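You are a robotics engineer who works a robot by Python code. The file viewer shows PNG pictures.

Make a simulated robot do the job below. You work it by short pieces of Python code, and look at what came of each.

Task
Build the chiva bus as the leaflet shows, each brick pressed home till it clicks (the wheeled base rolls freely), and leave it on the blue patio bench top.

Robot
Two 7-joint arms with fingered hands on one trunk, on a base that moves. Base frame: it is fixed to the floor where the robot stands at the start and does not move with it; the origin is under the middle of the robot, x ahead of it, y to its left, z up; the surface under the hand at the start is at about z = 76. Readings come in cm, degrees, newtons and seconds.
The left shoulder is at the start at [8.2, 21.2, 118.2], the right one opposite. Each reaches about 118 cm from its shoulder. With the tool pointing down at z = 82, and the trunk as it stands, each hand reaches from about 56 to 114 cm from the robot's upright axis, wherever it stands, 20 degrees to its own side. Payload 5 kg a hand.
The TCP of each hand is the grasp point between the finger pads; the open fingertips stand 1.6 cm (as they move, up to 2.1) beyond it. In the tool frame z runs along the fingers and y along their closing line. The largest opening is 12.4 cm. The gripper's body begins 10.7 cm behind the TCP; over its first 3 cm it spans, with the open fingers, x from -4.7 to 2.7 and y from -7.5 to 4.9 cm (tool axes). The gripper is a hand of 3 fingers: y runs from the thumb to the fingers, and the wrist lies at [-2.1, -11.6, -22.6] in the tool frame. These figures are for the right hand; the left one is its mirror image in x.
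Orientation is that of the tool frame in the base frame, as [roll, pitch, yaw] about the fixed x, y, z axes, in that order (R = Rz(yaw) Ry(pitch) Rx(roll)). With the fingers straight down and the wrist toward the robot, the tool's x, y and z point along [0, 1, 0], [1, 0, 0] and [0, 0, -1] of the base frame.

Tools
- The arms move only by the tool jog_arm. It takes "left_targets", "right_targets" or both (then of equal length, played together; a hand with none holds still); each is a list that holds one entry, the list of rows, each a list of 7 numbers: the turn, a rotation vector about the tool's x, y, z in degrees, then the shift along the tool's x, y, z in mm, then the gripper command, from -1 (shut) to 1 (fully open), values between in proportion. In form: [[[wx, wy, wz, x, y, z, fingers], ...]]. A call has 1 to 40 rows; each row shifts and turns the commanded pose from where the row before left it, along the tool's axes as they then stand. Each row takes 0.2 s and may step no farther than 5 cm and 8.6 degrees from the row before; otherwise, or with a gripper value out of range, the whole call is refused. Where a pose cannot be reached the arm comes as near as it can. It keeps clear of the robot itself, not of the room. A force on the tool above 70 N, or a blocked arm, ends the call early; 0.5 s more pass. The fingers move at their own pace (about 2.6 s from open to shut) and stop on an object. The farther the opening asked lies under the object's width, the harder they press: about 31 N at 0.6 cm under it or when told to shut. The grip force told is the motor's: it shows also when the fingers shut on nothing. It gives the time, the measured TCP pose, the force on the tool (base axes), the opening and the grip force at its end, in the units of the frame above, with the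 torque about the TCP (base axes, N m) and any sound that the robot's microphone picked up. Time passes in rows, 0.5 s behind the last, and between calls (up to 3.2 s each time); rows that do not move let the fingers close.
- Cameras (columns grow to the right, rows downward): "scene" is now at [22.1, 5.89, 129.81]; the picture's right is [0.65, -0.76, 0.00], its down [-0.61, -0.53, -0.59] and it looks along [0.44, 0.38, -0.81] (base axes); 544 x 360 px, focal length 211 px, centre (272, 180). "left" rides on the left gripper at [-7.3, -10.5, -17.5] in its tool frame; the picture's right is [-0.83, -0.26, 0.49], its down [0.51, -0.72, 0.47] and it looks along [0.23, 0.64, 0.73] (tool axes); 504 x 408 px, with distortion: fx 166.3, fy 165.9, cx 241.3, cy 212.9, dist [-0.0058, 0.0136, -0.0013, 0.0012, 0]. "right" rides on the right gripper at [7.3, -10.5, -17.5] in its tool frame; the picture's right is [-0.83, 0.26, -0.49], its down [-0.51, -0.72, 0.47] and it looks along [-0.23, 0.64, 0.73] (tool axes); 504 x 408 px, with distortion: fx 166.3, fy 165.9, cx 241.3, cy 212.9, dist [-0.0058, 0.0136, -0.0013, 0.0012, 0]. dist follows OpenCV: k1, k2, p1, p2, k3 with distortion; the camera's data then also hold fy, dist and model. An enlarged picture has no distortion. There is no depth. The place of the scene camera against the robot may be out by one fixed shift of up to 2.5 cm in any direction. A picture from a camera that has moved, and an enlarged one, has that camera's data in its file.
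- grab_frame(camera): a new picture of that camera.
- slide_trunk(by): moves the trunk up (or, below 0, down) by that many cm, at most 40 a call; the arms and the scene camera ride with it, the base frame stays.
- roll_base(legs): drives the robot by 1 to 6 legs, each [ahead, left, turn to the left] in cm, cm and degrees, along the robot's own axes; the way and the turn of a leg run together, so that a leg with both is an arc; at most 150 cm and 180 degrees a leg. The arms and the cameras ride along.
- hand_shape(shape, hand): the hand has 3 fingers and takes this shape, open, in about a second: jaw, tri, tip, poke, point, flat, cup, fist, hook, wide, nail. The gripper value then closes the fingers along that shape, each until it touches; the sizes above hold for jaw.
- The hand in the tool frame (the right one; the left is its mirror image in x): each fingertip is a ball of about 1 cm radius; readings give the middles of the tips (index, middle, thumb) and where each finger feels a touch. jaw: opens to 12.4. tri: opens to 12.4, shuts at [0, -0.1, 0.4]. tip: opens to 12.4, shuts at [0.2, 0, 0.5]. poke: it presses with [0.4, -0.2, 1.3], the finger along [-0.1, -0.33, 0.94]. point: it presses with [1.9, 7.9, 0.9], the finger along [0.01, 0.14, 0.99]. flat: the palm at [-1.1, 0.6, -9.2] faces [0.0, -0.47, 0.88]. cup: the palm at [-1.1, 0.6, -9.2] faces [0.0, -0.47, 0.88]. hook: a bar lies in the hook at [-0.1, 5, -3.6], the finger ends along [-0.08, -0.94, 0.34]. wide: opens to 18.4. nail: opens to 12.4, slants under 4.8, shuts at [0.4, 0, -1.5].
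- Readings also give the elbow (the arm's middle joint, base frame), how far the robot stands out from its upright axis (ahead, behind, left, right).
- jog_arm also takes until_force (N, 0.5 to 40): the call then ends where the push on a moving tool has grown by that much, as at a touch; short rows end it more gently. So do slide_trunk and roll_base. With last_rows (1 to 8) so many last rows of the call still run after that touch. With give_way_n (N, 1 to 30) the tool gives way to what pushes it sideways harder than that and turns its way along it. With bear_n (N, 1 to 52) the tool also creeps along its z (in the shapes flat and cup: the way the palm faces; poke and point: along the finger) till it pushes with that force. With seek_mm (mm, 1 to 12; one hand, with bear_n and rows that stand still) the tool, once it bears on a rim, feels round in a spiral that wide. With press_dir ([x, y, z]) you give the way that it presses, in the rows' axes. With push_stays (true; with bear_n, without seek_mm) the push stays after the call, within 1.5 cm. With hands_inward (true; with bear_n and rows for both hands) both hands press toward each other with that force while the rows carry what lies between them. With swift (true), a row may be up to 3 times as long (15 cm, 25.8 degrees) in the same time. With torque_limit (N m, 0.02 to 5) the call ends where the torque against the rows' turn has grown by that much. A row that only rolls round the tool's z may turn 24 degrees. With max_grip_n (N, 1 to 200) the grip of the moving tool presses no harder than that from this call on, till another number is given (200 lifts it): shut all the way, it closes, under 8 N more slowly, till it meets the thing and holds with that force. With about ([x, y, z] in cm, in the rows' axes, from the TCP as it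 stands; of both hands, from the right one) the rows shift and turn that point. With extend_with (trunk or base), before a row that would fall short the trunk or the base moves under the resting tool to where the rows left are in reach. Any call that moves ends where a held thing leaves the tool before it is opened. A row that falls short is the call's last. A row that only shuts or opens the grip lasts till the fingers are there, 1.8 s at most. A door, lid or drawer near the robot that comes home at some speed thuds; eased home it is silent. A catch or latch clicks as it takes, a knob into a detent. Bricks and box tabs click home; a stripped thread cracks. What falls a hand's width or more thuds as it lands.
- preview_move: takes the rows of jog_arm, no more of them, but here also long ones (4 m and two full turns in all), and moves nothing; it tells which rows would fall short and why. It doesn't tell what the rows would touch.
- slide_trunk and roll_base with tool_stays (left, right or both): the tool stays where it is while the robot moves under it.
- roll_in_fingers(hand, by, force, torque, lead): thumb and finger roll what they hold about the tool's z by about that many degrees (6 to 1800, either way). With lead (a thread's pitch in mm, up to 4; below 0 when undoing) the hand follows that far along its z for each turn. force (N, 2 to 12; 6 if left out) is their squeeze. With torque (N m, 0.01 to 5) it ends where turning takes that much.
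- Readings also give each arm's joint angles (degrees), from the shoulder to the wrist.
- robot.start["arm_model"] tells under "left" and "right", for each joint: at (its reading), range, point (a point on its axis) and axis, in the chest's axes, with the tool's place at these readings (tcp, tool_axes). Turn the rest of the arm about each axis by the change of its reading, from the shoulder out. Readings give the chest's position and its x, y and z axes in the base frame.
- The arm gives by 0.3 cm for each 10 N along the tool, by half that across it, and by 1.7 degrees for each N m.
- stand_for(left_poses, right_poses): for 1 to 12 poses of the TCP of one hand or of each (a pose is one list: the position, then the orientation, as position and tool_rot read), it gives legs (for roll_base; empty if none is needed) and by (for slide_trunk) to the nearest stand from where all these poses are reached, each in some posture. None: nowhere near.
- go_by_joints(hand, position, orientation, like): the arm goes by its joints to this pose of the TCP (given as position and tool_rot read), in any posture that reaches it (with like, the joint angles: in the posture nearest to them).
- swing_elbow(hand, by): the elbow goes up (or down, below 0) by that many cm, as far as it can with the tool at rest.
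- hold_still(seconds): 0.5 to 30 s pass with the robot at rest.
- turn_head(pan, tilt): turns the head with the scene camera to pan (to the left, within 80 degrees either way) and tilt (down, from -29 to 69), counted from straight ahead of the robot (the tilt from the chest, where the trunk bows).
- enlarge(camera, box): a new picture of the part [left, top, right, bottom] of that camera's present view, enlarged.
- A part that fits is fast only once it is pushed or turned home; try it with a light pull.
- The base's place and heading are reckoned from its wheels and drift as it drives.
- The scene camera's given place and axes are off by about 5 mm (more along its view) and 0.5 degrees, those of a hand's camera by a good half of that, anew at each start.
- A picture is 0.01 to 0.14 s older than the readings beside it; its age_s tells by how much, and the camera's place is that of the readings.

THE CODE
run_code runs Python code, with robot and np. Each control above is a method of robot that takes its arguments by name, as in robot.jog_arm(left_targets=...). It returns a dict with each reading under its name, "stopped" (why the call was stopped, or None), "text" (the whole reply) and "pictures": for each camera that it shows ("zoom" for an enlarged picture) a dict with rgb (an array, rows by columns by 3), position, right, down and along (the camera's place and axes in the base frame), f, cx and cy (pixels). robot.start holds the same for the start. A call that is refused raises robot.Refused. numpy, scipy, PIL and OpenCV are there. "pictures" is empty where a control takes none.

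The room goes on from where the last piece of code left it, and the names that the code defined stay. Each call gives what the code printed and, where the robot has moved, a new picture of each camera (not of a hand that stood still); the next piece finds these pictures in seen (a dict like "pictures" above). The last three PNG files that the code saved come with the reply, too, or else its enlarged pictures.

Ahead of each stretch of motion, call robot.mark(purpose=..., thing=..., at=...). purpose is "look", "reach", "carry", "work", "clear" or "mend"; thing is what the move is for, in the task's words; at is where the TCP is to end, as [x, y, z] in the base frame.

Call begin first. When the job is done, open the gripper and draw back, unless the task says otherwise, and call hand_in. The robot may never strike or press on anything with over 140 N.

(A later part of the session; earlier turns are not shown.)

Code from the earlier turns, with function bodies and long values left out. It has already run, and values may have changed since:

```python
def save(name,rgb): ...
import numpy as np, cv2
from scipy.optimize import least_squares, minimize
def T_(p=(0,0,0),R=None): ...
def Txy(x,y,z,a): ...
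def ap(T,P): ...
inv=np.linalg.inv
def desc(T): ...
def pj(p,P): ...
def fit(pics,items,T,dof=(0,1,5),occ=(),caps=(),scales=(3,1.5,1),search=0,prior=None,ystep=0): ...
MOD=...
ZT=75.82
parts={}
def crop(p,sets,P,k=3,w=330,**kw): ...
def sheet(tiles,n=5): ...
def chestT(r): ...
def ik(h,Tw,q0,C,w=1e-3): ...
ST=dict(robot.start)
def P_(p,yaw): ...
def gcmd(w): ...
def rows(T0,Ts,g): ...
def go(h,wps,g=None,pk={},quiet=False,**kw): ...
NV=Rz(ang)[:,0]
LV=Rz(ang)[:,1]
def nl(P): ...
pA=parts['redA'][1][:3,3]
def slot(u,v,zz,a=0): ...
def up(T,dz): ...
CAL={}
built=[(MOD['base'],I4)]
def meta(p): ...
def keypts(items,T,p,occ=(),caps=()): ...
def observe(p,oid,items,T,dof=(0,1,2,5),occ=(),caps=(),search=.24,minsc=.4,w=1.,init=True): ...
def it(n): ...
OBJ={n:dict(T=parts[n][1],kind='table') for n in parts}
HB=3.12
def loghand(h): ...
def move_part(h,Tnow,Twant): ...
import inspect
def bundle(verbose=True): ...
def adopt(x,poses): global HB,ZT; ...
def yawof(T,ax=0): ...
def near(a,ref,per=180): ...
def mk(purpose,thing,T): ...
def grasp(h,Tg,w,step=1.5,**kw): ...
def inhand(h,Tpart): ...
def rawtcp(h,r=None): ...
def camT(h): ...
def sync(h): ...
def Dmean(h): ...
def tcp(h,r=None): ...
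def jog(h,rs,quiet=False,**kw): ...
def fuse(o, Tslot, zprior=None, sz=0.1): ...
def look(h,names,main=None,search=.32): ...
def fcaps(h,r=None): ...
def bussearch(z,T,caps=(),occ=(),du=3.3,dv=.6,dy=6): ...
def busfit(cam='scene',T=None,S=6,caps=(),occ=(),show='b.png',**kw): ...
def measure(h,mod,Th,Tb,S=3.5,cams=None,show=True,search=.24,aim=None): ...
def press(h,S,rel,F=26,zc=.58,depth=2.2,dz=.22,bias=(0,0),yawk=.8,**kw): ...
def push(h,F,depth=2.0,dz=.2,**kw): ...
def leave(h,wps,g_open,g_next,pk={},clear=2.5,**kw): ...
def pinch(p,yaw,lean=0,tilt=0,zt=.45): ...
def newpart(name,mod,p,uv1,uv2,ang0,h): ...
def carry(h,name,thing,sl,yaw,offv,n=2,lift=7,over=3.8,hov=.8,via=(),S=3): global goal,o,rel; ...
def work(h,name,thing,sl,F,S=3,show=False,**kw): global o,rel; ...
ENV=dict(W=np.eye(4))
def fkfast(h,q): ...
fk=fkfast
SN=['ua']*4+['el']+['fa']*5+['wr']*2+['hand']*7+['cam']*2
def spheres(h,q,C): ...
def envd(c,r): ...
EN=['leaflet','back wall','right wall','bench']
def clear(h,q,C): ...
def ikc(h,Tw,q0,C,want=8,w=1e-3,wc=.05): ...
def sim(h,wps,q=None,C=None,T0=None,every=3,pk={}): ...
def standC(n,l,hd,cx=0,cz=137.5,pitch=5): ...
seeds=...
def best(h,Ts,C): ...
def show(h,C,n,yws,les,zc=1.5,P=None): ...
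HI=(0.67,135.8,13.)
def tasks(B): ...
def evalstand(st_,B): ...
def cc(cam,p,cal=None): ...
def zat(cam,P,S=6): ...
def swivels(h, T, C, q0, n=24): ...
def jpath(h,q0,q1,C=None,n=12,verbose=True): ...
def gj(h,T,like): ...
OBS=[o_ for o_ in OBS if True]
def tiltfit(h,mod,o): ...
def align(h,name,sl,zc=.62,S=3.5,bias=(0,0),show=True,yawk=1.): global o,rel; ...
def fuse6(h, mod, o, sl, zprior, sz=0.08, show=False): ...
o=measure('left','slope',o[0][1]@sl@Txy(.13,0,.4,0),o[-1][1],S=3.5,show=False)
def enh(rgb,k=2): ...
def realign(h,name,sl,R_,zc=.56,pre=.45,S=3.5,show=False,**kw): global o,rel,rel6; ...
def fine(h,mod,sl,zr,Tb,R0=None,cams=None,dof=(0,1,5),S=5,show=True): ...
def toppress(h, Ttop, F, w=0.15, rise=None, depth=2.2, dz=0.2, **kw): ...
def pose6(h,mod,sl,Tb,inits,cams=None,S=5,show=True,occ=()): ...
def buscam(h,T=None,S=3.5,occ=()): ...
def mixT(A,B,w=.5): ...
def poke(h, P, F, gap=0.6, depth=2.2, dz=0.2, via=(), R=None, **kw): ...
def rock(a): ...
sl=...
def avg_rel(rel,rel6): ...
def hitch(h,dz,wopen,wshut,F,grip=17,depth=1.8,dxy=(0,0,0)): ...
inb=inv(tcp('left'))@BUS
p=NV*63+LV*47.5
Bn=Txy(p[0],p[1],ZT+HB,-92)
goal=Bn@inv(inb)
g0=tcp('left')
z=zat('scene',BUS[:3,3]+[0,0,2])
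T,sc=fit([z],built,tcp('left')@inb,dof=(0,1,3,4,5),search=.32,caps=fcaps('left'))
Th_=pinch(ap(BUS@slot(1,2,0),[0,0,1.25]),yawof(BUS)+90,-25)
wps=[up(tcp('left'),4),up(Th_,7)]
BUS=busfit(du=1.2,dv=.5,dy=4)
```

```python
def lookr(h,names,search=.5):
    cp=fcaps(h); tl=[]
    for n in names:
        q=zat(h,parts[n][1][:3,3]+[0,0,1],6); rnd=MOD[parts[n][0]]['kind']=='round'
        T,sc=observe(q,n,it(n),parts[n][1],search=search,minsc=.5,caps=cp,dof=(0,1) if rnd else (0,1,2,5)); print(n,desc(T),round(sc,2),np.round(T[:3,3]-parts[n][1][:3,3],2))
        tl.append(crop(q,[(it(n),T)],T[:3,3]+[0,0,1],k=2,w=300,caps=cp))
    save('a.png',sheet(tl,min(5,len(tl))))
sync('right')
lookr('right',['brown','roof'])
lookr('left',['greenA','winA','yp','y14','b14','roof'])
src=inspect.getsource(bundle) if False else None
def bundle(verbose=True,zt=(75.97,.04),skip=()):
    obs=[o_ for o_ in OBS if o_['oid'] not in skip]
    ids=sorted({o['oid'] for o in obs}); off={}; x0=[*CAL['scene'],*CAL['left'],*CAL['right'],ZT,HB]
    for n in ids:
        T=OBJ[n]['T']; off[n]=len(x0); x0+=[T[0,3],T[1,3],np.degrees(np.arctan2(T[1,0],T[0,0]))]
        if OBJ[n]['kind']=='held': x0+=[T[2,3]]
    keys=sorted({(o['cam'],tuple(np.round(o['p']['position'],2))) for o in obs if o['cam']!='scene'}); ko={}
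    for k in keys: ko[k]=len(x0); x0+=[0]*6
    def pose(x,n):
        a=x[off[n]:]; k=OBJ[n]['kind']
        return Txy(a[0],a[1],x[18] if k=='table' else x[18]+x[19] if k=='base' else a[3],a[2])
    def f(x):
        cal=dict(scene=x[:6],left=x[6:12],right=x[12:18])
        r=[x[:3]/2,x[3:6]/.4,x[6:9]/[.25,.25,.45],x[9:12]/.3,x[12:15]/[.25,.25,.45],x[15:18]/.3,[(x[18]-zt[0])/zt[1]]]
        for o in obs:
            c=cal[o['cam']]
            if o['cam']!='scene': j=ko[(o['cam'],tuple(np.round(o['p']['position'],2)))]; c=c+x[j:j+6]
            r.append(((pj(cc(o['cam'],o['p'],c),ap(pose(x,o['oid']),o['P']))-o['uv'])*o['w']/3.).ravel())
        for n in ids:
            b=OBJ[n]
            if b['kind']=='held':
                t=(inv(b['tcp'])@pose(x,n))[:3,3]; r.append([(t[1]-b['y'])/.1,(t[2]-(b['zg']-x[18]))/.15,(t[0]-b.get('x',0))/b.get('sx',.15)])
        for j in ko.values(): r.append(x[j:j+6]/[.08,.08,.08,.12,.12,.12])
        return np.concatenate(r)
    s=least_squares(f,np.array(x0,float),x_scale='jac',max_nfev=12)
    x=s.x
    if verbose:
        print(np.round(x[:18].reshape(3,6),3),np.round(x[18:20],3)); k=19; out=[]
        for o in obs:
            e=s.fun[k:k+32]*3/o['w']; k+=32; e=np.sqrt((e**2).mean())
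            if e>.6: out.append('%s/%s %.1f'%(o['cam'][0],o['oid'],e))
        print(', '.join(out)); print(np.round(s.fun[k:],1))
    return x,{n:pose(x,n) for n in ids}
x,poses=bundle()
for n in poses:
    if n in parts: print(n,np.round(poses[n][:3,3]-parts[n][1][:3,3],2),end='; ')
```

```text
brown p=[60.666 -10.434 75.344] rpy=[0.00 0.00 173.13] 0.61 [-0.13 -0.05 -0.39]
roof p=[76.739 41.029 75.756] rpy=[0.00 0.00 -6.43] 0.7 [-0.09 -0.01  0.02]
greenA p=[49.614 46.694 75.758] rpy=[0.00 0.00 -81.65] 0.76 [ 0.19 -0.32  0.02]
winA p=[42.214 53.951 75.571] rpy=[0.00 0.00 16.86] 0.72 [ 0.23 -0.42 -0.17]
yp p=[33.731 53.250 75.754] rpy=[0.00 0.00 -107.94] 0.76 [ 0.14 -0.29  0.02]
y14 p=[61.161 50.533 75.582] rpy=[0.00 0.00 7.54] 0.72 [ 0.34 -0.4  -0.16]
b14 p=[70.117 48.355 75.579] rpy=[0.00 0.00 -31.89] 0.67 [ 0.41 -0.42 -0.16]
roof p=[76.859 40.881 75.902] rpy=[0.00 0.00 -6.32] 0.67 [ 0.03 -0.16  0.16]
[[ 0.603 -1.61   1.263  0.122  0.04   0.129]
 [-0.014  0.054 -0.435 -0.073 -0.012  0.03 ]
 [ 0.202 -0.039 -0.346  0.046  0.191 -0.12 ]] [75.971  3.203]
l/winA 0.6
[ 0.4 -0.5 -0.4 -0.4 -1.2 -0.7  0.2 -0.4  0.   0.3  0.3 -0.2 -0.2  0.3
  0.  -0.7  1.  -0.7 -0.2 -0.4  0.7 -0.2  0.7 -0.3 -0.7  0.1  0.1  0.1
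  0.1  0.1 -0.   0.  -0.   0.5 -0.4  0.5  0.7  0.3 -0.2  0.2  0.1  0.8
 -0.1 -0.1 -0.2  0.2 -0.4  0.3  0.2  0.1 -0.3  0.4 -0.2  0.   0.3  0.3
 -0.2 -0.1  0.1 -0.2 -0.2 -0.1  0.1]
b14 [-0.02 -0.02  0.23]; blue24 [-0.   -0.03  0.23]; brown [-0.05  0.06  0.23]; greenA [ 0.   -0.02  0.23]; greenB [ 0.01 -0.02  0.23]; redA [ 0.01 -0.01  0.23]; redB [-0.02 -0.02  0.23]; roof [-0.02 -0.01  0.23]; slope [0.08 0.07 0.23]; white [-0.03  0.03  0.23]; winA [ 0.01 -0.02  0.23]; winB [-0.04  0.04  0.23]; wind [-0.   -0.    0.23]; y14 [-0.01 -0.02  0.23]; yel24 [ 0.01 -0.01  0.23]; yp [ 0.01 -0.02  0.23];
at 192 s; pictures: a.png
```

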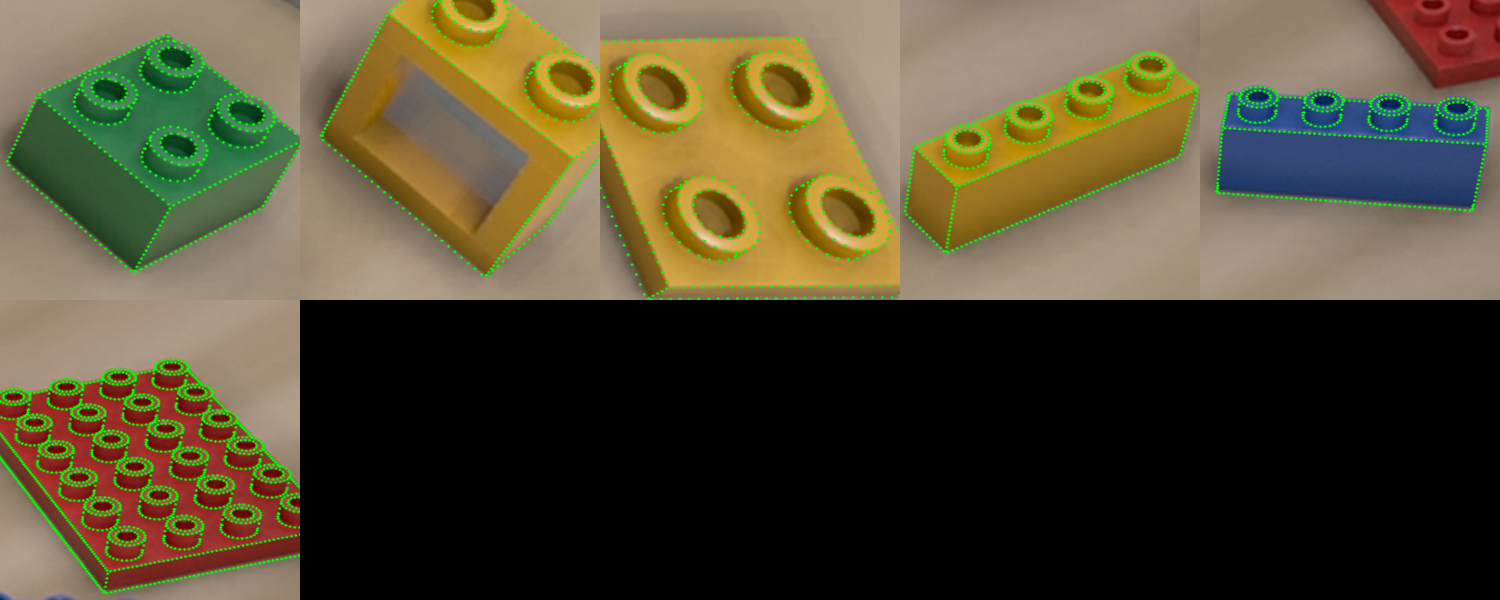

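```python
adopt(x,poses)
for n in('rbA','rbB','rpA','rpB'):
    T=parts[n][1].copy(); T[2,3]=ZT; parts[n][1]=T
    for cam in(['scene','right'] if n=='rpA' else ['left'] if n!='rpB' else ['right']):
        z=zat(cam,T[:3,3]); T2,sc=fit([z],it(n),T,dof=(0,1),search=.56,caps=fcaps(cam) if cam!='scene' else ()); print(n,cam,desc(T2),round(sc,2))
        if sc>.55: parts[n][1]=T2
BUS=busfit(du=.4,dv=.4,dy=2,show=None); Bl=buscam('left')
pA=parts['rpA'][1][:3,3]; Th_=P_(pA+[0,0,9],20)
wps=[P_((68,-9,109),8),P_((67.5,-12,98),15),Th_]
qr=sim('right',wps,every=4); ql=np.array(ST['left_joint angles'])
for t in np.linspace(.2,1,5):
    C=standC(17*t,20*t,22*t,*HI)
    qr,e,pr=ik('right',Th_,qr,C); ql,e2,pl=ik('left',tcp('left'),ql,C)
    print(round(t,1),np.round(qr),np.round(pr[3]),round(e,2),'%.1f %s'%clear('right',qr,C),'|',np.round(ql),np.round(pl[3]),nl(pl[3]),round(e2,2))
```

```text
rbA left p=[53.169 76.253 75.971] rpy=[0.00 0.00 -49.14] 0.02
rbB left p=[70.989 68.187 75.971] rpy=[0.00 0.00 -49.14] 0.73
rpA scene p=[67.131 -12.094 75.971] rpy=[0.00 0.00 -49.19] 0.73
Traceback (most recent call last):
  File "code86", line 5, in <module>
    z=zat(cam,T[:3,3]); T2,sc=fit([z],it(n),T,dof=(0,1),search=.56,caps=fcaps(cam) if cam!='scene' else ()); print(n,cam,desc(T2),round(sc,2))
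                              ~~~^^^^^^^^^^^^^^^^^^^^^^^^^^^^^^^^^^^^^^^^^^^^^^^^^^^^^^^^^^^^^^^^^^^^^^^^^^
ZeroDivisionError: division by zero
at 192 s; pictures: 729_zoom.png, 731_zoom.png, 733_zoom.png
```

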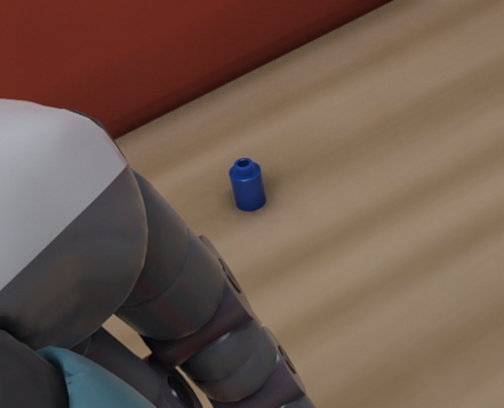

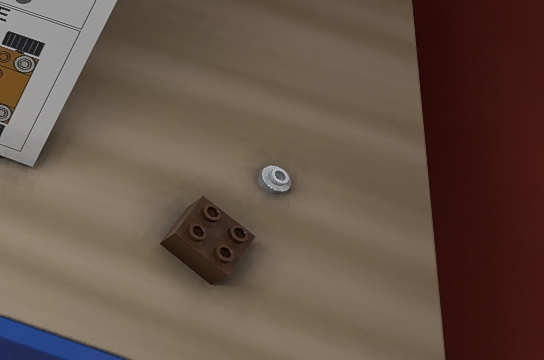

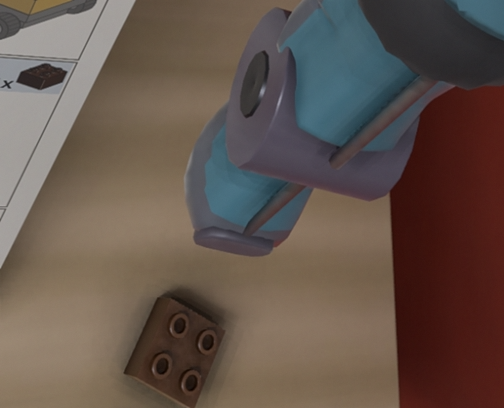

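```python
parts['rpB'][1][2,3]=ZT
z=zat('scene',parts['rbA'][1][:3,3]); T2,sc=fit([z],it('rbA'),parts['rbA'][1],dof=(0,1),search=.56); print(desc(T2),sc); parts['rbA'][1]=T2
BUS=busfit(du=.4,dv=.4,dy=2,show=None); Bl=buscam('left')
pA=parts['rpA'][1][:3,3]; Th_=P_(pA+[0,0,9],20)
wps=[P_((68,-9,109),8),P_((67.5,-12,98),15),Th_]
qr=sim('right',wps,every=4); ql=np.array(ST['left_joint angles'])
for t in np.linspace(.2,1,5):
    C=standC(17*t,20*t,22*t,*HI)
    qr,e,pr=ik('right',Th_,qr,C); ql,e2,pl=ik('left',tcp('left'),ql,C)
    print(round(t,1),np.round(qr),np.round(pr[3]),round(e,2),'%.1f %s'%clear('right',qr,C),'|',np.round(ql),np.round(pl[3]),nl(pl[3]),round(e2,2))
```

```text
p=[52.969 75.702 75.971] rpy=[0.00 0.00 -49.14] 0.7555543350745065
bus p=[42.006 66.699 79.174] rpy=[0.00 0.00 -91.89] [np.float64(0.72), np.float64(0.72), np.float64(0.72), np.float64(0.72)]
bus left p=[42.120 66.608 79.174] rpy=[0.00 0.00 -91.86] 0.68
0 [ 69.1   2.1 113.6] e=0.00 [  67.   16.  -44.  110.   24. -109.   49.] elbow [ 42. -32. 109.] clear 4.8 right wall/el
4 [ 67.9  -9.7 106.5] e=0.00 [ 59.  33. -42. 116.  35. -94.  41.] elbow [ 34. -46. 108.] clear -5.3 right wall/el
8 [ 67.3 -12.   92.3] e=0.00 [ 48.  38. -45. 111.  33. -75.  33.] elbow [ 27. -49. 104.] clear -5.8 right wall/el
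11 [ 67.1 -12.1  85. ] e=0.00 [ 44.  38. -47. 106.  31. -67.  30.] elbow [ 25. -49. 103.] clear -4.8 right wall/el
worst (np.float64(-6.195602842471786), 'right wall/el', 6)
0.2 [ 38.  49. -42. 111.  34. -62.  32.] [ 25. -49. 106.] 0.0 -5.1 right wall/el | [-16.  57.  28.  91.  99. -60. -24.] [-10.  66. 112.] [14.7 65.5] 0.0
0.4 [ 30.  60. -38. 115.  36. -55.  36.] [ 26. -49. 112.] 0.0 -5.5 right wall/el | [-13.  57.  21.  98.  95. -57. -18.] [-11.  71. 112.] [14.7 69.9] 0.0
0.6 [ 20.  75. -35. 118.  37. -44.  44.] [ 28. -48. 121.] 0.0 -5.6 right wall/el | [ -9.  58.  14. 105.  91. -55. -12.] [-12.  74. 111.] [15.  73.9] 0.0
0.8 [ 15.  91. -42. 119.  27. -30.  65.] [ 33. -44. 134.] 0.0 -3.7 right wall/el | [ -4.  56.   6. 111.  85. -55.  -7.] [-13.  78. 109.] [15.6 77.2] 0.0
1.0 [ 27. 101. -65. 119.   5. -20.  92.] [ 37. -38. 142.] 0.0 0.8 right wall/el | [  1.  54.  -1. 116.  78. -57.  -1.] [-13.  80. 107.] [16.2 79.7] 0.0
at 192 s; pictures: 735_zoom.png, 737_zoom.png, 739_zoom.png
```

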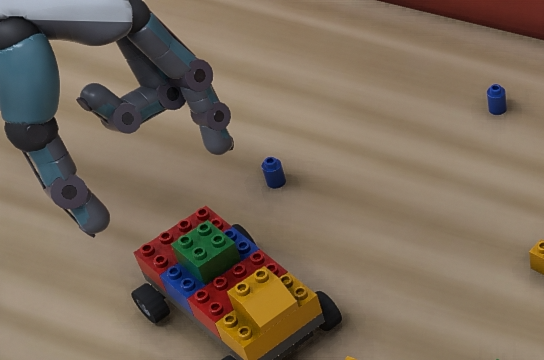

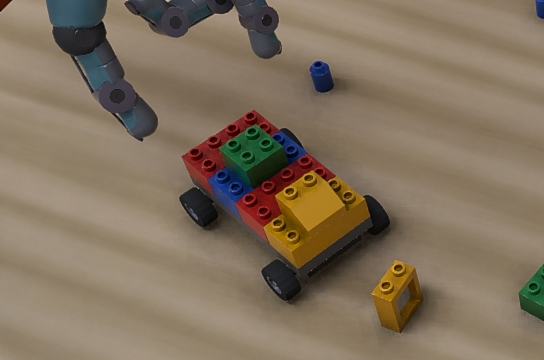

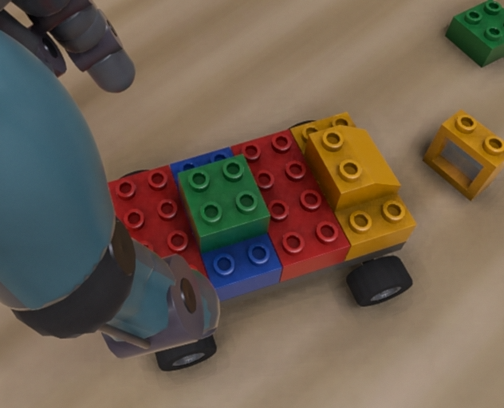

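```python
qr=np.array(ST['right_joint angles']); Tr=tcp('right')
for t in np.linspace(.2,1,5):
    C=standC(17*t,20*t,22*t,*HI)
    qr,e,pr=ik('right',Tr,qr,C)
    print(round(t,1),np.round(qr),np.round(pr[3]),round(e,2),'%.1f %s'%clear('right',qr,C),'| ride %.1f %s'%clear('right',ST['right_joint angles'],C))
C2=standC(17,20,22,*HI); q0=np.array(ST['right_joint angles']); T0=C2@fk('right',q0)[0]; print(desc(T0))
for yw in(-10,20,50):
    print(yw); sim('right',[P_((66,10,112),yw*.5+11),P_((67,-10,102),yw),P_(pA+[0,0,4],yw)],q=q0,C=C2,T0=T0,every=6)
```

```text
0.2 [  65.   24.  -41.  116.   28. -112.   52.] [ 44. -31. 110.] 0.0 5.3 right wall/el | ride 14.4 leaflet/hand
0.4 [  64.   38.  -40.  124.   36. -109.   58.] [ 45. -33. 113.] 0.0 2.3 right wall/el | ride 14.1 leaflet/hand
0.6 [  60.   53.  -36.  130.   43. -105.   62.] [ 45. -35. 116.] 0.0 0.5 right wall/el | ride 14.6 leaflet/hand
0.8 [ 50.  69. -28. 135.  50. -96.  65.] [ 43. -37. 122.] 0.0 -0.5 right wall/el | ride 10.2 leaflet/el
1.0 [  15.   64.   13.  139.   49. -101.   55.] [ 39. -33. 116.] 0.0 5.0 right wall/el | ride 5.6 leaflet/el
p=[71.520 54.062 114.627] rpy=[179.67 0.24 111.97]
-10
0 [ 71.3  52.1 114.5] e=0.00 [  67.   16.  -45.  111.   25. -111.   52.] elbow [ 60.  11. 110.] clear 6.0 leaflet/el
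6 [ 68.3  28.6 113.1] e=0.00 [  73.   54.  -55.  135.   47. -101.   73.] elbow [ 58. -18. 122.] clear 11.8 right wall/el
12 [ 66.2   5.6 109.8] e=0.00 [ 62.  94. -55. 143.  50. -74.  77.] elbow [ 38. -38. 137.] clear 0.5 right wall/el
18 [ 67.  -10.6  95.7] e=0.00 [ 55. 105. -77. 133.  29. -51.  93.] elbow [ 32. -40. 142.] clear 1.1 right wall/el
23 [ 67.1 -12.1  80. ] e=0.00 [ 50.  92. -87. 120.   8. -47. 109.] elbow [ 38. -38. 134.] clear 0.5 right wall/el
worst (np.float64(0.4299009440184278), 'right wall/el', 21)
20
0 [ 71.3  52.1 114.5] e=0.00 [  67.   16.  -44.  111.   25. -111.   51.] elbow [ 60.  11. 110.] clear 6.1 leaflet/el
6 [ 68.3  28.6 113.1] e=0.00 [ 66.  54. -47. 134.  47. -98.  62.] elbow [ 57. -19. 119.] clear 11.9 right wall/el
12 [ 66.2   5.6 109.8] e=0.00 [ 52. 100. -48. 141.  57. -55.  58.] elbow [ 35. -39. 141.] clear 0.8 right wall/el
18 [ 67.  -10.6  95.7] e=0.00 [ 52. 109. -76. 128.  39. -25.  59.] elbow [ 30. -40. 145.] clear 1.8 right wall/el
23 [ 67.1 -12.1  80. ] e=0.00 [ 58.  95. -96. 115.   5. -21.  86.] elbow [ 36. -39. 136.] clear 0.4 right wall/el
worst (np.float64(0.41655482000102495), 'right wall/el', 23)
50
0 [ 71.3  52.1 114.5] e=0.00 [  67.   16.  -44.  111.   25. -111.   50.] elbow [ 60.  11. 110.] clear 6.1 leaflet/el
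6 [ 68.3  28.6 113.1] e=0.00 [ 61.  53. -40. 134.  50. -94.  51.] elbow [ 56. -19. 117.] clear 11.9 right wall/el
12 [ 66.2   5.6 109.8] e=0.00 [ 45. 104. -44. 137.  71. -41.  32.] elbow [ 34. -39. 144.] clear 1.3 right wall/el
18 [ 67.  -10.6  95.7] e=0.00 [ 52. 107. -74. 119. 109. -19. -33.] elbow [ 31. -40. 145.] clear 1.6 right wall/el
23 [ 67.1 -12.1  80. ] e=0.00 [ 53.  95. -89. 107. 122.  -8. -53.] elbow [ 37. -38. 136.] clear 0.4 right wall/el
worst (np.float64(0.4221405477395024), 'right wall/el', 23)
at 192 s; pictures: none, as the robot has not moved
```

```python
import inspect
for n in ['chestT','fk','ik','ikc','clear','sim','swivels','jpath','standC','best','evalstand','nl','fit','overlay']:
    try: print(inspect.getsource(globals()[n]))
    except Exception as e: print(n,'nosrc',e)
print({k:v for k,v in ENV.items()})
print(CAL)
print(list(MOD.keys()))
print({k:(v[0],desc(v[1])) for k,v in parts.items()})
```

```text
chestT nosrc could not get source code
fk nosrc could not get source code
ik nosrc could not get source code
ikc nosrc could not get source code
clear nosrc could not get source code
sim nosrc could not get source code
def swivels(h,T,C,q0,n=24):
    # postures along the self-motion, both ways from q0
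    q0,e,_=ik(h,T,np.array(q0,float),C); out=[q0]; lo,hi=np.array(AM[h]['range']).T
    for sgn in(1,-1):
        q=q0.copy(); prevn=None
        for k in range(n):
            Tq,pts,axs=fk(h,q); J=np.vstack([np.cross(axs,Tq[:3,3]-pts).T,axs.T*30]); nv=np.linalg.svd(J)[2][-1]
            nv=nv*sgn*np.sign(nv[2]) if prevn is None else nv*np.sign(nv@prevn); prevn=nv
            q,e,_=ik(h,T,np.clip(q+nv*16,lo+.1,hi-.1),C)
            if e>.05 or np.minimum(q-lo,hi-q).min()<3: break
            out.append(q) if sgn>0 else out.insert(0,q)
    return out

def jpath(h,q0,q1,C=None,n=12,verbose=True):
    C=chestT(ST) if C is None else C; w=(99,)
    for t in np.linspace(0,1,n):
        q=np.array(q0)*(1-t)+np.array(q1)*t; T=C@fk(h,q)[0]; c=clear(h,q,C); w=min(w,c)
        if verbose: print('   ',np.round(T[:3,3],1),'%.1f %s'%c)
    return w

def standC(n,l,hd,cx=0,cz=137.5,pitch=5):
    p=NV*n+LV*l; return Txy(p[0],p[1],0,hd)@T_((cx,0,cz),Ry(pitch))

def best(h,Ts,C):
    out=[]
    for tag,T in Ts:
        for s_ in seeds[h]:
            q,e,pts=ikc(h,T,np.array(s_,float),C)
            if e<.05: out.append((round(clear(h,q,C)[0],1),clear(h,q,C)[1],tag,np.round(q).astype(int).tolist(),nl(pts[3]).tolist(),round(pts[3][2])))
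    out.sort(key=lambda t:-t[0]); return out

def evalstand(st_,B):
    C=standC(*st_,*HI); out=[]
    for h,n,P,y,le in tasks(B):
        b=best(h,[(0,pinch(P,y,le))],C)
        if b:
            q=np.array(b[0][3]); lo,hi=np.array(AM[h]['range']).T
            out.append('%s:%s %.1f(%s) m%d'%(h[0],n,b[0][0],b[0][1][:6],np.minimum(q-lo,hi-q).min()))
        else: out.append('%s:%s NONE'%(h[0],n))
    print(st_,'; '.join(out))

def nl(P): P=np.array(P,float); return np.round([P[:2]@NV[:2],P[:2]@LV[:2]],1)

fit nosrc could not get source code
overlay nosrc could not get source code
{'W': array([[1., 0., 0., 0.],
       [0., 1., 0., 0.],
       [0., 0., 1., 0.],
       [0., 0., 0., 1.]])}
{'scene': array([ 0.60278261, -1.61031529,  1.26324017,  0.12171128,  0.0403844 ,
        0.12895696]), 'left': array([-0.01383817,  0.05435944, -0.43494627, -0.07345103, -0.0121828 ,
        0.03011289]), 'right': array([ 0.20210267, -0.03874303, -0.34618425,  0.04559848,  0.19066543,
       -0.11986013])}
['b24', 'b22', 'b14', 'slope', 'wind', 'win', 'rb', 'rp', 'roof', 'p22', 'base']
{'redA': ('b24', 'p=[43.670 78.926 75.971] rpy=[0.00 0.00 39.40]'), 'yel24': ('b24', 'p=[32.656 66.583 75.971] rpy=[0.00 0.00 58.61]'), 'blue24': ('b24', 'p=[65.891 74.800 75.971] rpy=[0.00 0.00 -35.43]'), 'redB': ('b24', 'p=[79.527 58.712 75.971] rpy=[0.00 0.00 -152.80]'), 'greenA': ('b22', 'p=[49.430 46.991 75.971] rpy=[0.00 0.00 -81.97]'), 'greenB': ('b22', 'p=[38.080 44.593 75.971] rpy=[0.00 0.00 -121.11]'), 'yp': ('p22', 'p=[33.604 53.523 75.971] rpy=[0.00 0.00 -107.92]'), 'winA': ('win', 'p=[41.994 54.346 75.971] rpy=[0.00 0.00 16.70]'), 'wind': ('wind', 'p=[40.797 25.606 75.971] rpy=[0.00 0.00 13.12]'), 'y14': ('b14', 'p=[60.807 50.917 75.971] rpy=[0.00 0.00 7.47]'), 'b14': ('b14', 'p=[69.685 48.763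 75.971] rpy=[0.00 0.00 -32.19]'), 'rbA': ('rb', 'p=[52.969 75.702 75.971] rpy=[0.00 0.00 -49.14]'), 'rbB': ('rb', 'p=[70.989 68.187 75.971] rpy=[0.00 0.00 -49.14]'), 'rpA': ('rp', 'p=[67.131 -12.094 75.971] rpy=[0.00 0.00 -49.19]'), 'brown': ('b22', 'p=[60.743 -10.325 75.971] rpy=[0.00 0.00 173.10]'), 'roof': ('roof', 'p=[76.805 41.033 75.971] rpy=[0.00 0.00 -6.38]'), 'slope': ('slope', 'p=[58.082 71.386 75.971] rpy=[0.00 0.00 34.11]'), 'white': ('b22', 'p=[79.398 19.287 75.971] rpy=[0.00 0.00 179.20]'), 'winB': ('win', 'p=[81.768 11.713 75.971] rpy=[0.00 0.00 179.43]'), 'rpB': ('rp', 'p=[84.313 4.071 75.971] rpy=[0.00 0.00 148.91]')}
at 192 s; pictures: none, as the robot has not moved
```

```python
import dis
g=robot.grab_frame(camera='scene'); p=g['pictures']['scene']
save('a.png',cv2.resize(p['rgb'],None,fx=2.4,fy=2.4,interpolation=cv2.INTER_CUBIC))
g=robot.grab_frame(camera='right'); save('b.png',cv2.resize(g['pictures']['right']['rgb'],None,fx=2,fy=2,interpolation=cv2.INTER_CUBIC))
g=robot.grab_frame(camera='left'); save('c.png',cv2.resize(g['pictures']['left']['rgb'],None,fx=2,fy=2,interpolation=cv2.INTER_CUBIC))
print({k:v for k,v in ST.items() if k not in('pictures','text')})
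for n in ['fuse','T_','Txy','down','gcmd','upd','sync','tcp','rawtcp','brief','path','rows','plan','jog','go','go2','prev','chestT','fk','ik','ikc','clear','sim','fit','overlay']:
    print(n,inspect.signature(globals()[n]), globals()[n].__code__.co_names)
for m in ['rp','rb','win','wind','b14','roof','p22','slope']:
    print(m,{k:(v if np.size(v)<8 else np.shape(v)) for k,v in MOD[m].items() if not isinstance(v,(list,tuple)) or len(v)<5})
```

```text
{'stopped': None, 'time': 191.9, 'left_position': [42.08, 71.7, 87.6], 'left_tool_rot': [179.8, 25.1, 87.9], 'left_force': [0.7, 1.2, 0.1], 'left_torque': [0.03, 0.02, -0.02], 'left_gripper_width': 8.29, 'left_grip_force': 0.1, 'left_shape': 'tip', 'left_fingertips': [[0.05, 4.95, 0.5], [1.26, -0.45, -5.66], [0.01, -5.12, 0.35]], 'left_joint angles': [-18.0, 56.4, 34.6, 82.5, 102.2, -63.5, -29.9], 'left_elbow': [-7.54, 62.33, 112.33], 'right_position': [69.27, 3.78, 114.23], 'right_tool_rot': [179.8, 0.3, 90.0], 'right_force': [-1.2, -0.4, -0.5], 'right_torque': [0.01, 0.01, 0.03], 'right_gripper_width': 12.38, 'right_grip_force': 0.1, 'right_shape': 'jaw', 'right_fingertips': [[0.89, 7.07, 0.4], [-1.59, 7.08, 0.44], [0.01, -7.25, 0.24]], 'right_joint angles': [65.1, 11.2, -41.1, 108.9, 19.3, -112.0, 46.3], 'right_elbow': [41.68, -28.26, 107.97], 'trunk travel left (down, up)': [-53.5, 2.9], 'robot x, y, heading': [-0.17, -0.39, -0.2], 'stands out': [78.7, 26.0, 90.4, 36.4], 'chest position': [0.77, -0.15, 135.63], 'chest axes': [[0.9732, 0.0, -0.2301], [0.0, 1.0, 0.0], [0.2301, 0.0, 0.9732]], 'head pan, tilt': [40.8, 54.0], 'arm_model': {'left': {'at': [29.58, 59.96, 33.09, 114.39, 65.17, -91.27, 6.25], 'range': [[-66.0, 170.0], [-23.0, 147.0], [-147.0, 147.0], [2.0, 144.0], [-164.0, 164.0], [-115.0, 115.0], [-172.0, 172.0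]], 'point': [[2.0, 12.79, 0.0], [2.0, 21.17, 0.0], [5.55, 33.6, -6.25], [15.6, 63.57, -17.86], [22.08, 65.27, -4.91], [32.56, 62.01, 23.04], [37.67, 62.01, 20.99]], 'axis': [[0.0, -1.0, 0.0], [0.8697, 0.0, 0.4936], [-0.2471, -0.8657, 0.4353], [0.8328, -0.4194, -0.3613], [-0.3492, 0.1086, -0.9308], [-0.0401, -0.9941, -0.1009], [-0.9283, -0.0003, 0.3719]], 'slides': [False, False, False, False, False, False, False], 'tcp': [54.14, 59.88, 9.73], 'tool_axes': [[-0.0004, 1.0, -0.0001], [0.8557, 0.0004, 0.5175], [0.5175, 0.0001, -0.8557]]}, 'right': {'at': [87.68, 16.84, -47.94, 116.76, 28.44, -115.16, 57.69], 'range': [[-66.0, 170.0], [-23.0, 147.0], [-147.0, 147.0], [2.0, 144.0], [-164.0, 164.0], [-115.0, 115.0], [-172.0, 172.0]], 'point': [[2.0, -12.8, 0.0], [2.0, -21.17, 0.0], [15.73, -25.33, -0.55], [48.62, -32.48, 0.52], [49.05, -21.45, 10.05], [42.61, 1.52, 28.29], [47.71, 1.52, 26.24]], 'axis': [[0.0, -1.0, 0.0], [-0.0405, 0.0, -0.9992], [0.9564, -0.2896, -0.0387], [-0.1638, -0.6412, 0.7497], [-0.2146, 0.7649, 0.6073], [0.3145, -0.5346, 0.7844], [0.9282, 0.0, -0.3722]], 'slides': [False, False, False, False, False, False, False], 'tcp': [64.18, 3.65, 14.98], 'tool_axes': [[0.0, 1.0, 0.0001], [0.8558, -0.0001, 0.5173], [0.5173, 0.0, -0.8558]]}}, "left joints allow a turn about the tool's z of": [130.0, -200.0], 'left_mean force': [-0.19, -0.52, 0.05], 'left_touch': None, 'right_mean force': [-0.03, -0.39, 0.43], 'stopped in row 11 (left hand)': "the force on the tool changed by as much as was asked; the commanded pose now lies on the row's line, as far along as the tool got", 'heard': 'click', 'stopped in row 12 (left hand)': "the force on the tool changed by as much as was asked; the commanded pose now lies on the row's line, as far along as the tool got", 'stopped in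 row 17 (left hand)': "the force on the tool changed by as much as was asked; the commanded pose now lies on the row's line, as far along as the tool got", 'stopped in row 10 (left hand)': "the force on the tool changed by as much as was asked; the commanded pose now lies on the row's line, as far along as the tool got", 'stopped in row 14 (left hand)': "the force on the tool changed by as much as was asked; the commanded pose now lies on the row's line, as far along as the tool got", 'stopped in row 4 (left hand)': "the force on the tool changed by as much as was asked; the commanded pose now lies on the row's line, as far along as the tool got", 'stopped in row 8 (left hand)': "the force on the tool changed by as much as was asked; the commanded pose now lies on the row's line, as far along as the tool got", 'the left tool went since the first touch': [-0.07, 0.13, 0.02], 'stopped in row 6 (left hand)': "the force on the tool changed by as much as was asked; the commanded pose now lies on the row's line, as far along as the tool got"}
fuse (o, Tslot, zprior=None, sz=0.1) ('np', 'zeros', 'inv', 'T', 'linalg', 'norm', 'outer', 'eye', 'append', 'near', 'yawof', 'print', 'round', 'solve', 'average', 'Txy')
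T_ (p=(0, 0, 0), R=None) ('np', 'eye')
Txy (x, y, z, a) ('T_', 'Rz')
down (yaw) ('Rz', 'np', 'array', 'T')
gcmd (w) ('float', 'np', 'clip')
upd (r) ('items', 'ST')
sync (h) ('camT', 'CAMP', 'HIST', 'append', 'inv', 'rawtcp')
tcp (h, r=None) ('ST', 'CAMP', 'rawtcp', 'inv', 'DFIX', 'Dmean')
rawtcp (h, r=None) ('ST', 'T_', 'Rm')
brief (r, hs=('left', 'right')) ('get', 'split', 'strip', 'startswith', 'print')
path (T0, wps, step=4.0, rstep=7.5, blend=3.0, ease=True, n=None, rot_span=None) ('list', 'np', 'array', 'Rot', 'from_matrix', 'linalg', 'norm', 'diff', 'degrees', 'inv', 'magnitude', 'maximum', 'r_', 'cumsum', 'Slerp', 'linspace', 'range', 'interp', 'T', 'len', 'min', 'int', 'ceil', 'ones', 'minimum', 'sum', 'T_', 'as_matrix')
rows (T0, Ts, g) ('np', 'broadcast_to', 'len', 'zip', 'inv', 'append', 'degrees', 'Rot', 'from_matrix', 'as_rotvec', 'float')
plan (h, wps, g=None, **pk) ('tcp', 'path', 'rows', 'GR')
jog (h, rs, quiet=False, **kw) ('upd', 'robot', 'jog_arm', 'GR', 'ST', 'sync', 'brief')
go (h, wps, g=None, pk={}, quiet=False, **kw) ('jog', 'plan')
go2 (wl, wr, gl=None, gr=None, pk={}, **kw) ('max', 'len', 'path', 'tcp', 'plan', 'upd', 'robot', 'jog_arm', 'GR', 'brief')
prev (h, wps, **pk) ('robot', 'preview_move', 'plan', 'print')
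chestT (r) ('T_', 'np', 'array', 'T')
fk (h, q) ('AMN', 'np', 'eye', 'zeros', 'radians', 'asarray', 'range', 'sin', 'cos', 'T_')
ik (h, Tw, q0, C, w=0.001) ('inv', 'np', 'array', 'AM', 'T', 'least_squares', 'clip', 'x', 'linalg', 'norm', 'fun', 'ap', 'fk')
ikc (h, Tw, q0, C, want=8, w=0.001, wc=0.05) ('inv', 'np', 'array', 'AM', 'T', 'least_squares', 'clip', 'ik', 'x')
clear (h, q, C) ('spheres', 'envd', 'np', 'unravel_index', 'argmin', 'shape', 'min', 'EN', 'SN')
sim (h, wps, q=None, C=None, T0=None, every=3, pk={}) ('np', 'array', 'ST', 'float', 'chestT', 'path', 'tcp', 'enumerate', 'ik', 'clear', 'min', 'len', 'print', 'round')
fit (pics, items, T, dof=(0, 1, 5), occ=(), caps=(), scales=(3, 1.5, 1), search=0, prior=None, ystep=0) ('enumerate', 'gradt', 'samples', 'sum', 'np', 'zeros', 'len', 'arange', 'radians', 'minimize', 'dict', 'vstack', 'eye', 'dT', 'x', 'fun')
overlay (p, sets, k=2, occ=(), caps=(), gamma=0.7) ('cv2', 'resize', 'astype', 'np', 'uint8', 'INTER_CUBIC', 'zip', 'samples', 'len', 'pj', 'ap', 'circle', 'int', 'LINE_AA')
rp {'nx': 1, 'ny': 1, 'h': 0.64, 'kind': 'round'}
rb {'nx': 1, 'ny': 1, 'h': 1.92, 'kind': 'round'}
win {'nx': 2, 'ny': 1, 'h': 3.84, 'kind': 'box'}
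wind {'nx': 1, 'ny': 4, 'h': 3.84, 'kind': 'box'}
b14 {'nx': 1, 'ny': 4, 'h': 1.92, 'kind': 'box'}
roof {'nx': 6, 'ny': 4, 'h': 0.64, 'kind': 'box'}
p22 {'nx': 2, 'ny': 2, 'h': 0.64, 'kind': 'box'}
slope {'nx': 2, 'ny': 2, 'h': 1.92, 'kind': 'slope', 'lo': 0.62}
at 192 s; pictures: a.png, b.png, c.png
```

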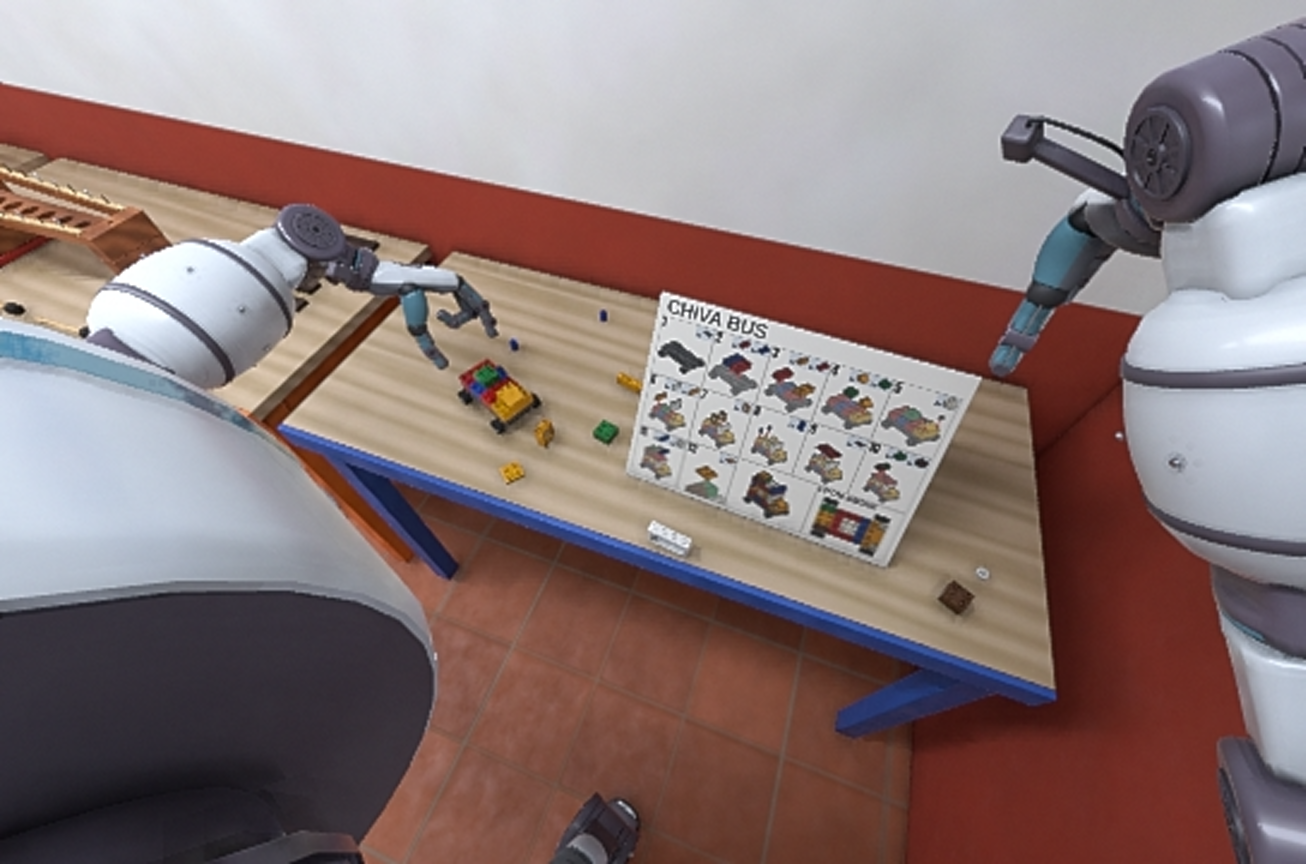

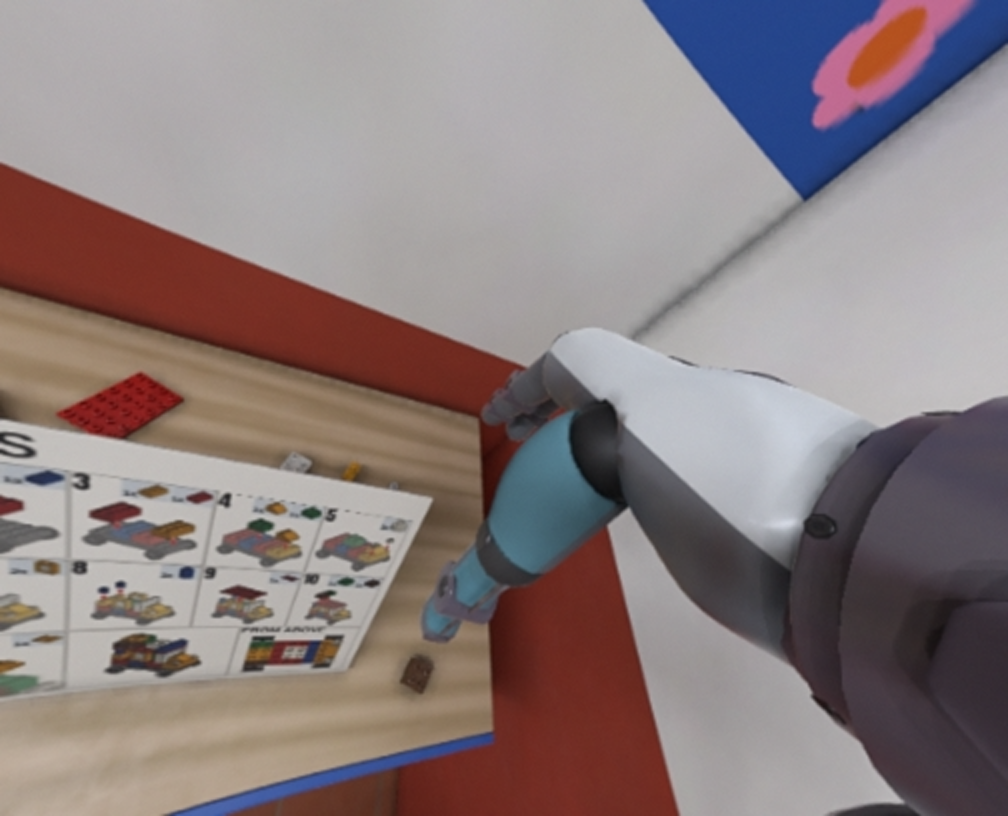

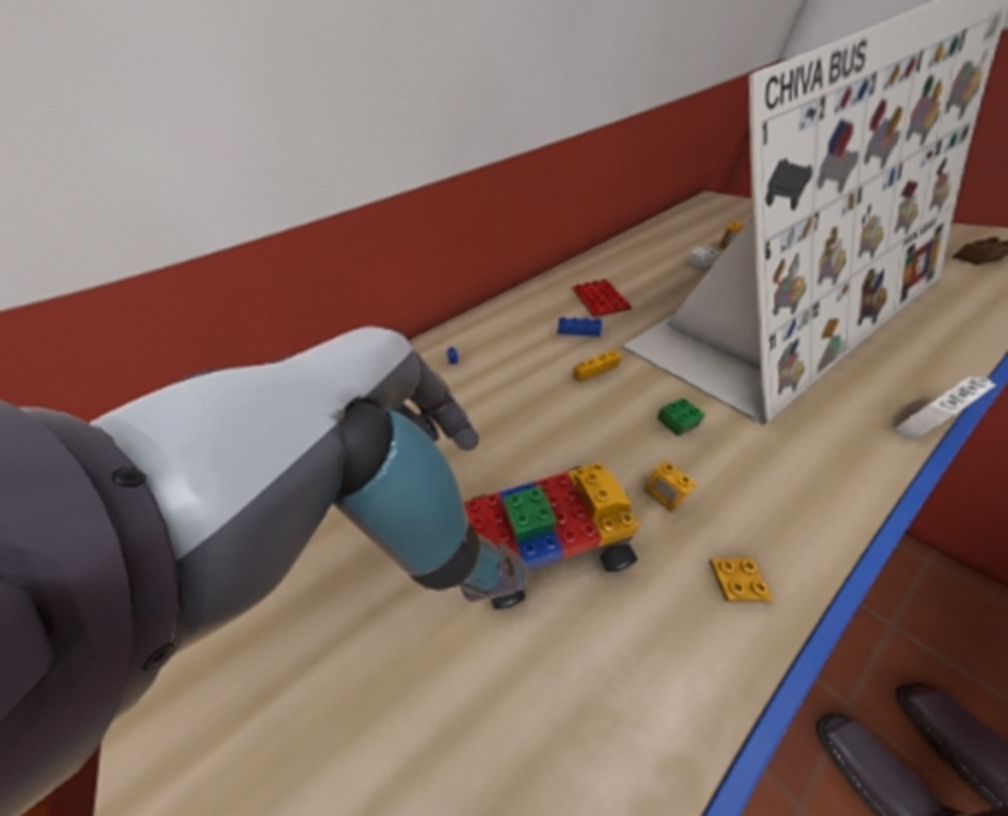

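```python
C1=chestT(ST); C2=standC(17,20,22,*HI); print(HI, seeds['right'])
PA=parts['rpA'][1][:3,3]
for tag,C in (('S1',C1),('S2',C2)):
    print(tag)
    for y in (-30,0,20,40,60,80,100):
        b=best('right',[(y,pinch(PA+[0,0,1.2],y,0))],C)
        print('  ',b[0] if b else None)
print(EN,SN)
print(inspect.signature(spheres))
```

```text
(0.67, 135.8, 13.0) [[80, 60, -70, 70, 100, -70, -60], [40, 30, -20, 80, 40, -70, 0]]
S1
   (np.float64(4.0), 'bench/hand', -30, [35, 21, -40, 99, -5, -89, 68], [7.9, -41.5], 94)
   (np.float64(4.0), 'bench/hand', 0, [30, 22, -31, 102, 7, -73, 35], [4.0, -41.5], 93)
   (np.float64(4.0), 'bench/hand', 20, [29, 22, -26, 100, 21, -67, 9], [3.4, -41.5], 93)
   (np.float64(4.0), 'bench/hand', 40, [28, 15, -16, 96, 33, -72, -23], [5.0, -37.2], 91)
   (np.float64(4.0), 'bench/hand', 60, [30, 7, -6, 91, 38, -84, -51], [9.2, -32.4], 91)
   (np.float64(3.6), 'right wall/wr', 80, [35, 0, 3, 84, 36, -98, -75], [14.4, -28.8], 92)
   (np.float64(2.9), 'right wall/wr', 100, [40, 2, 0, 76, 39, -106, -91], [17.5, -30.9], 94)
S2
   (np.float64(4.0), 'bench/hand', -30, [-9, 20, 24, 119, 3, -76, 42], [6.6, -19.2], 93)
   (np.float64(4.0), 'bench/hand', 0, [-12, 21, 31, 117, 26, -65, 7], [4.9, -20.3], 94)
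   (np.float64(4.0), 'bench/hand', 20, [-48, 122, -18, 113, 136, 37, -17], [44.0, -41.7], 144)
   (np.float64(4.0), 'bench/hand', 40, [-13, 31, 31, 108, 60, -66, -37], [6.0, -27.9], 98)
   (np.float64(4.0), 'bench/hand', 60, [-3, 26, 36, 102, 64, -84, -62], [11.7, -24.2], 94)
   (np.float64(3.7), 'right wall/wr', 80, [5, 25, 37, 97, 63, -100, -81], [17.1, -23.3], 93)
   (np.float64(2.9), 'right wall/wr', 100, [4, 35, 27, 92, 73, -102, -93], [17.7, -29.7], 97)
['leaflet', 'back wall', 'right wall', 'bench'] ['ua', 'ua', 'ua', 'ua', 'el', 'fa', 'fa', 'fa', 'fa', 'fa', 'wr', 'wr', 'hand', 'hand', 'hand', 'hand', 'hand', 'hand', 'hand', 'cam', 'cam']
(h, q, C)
at 192 s; pictures: none, as the robot has not moved
```

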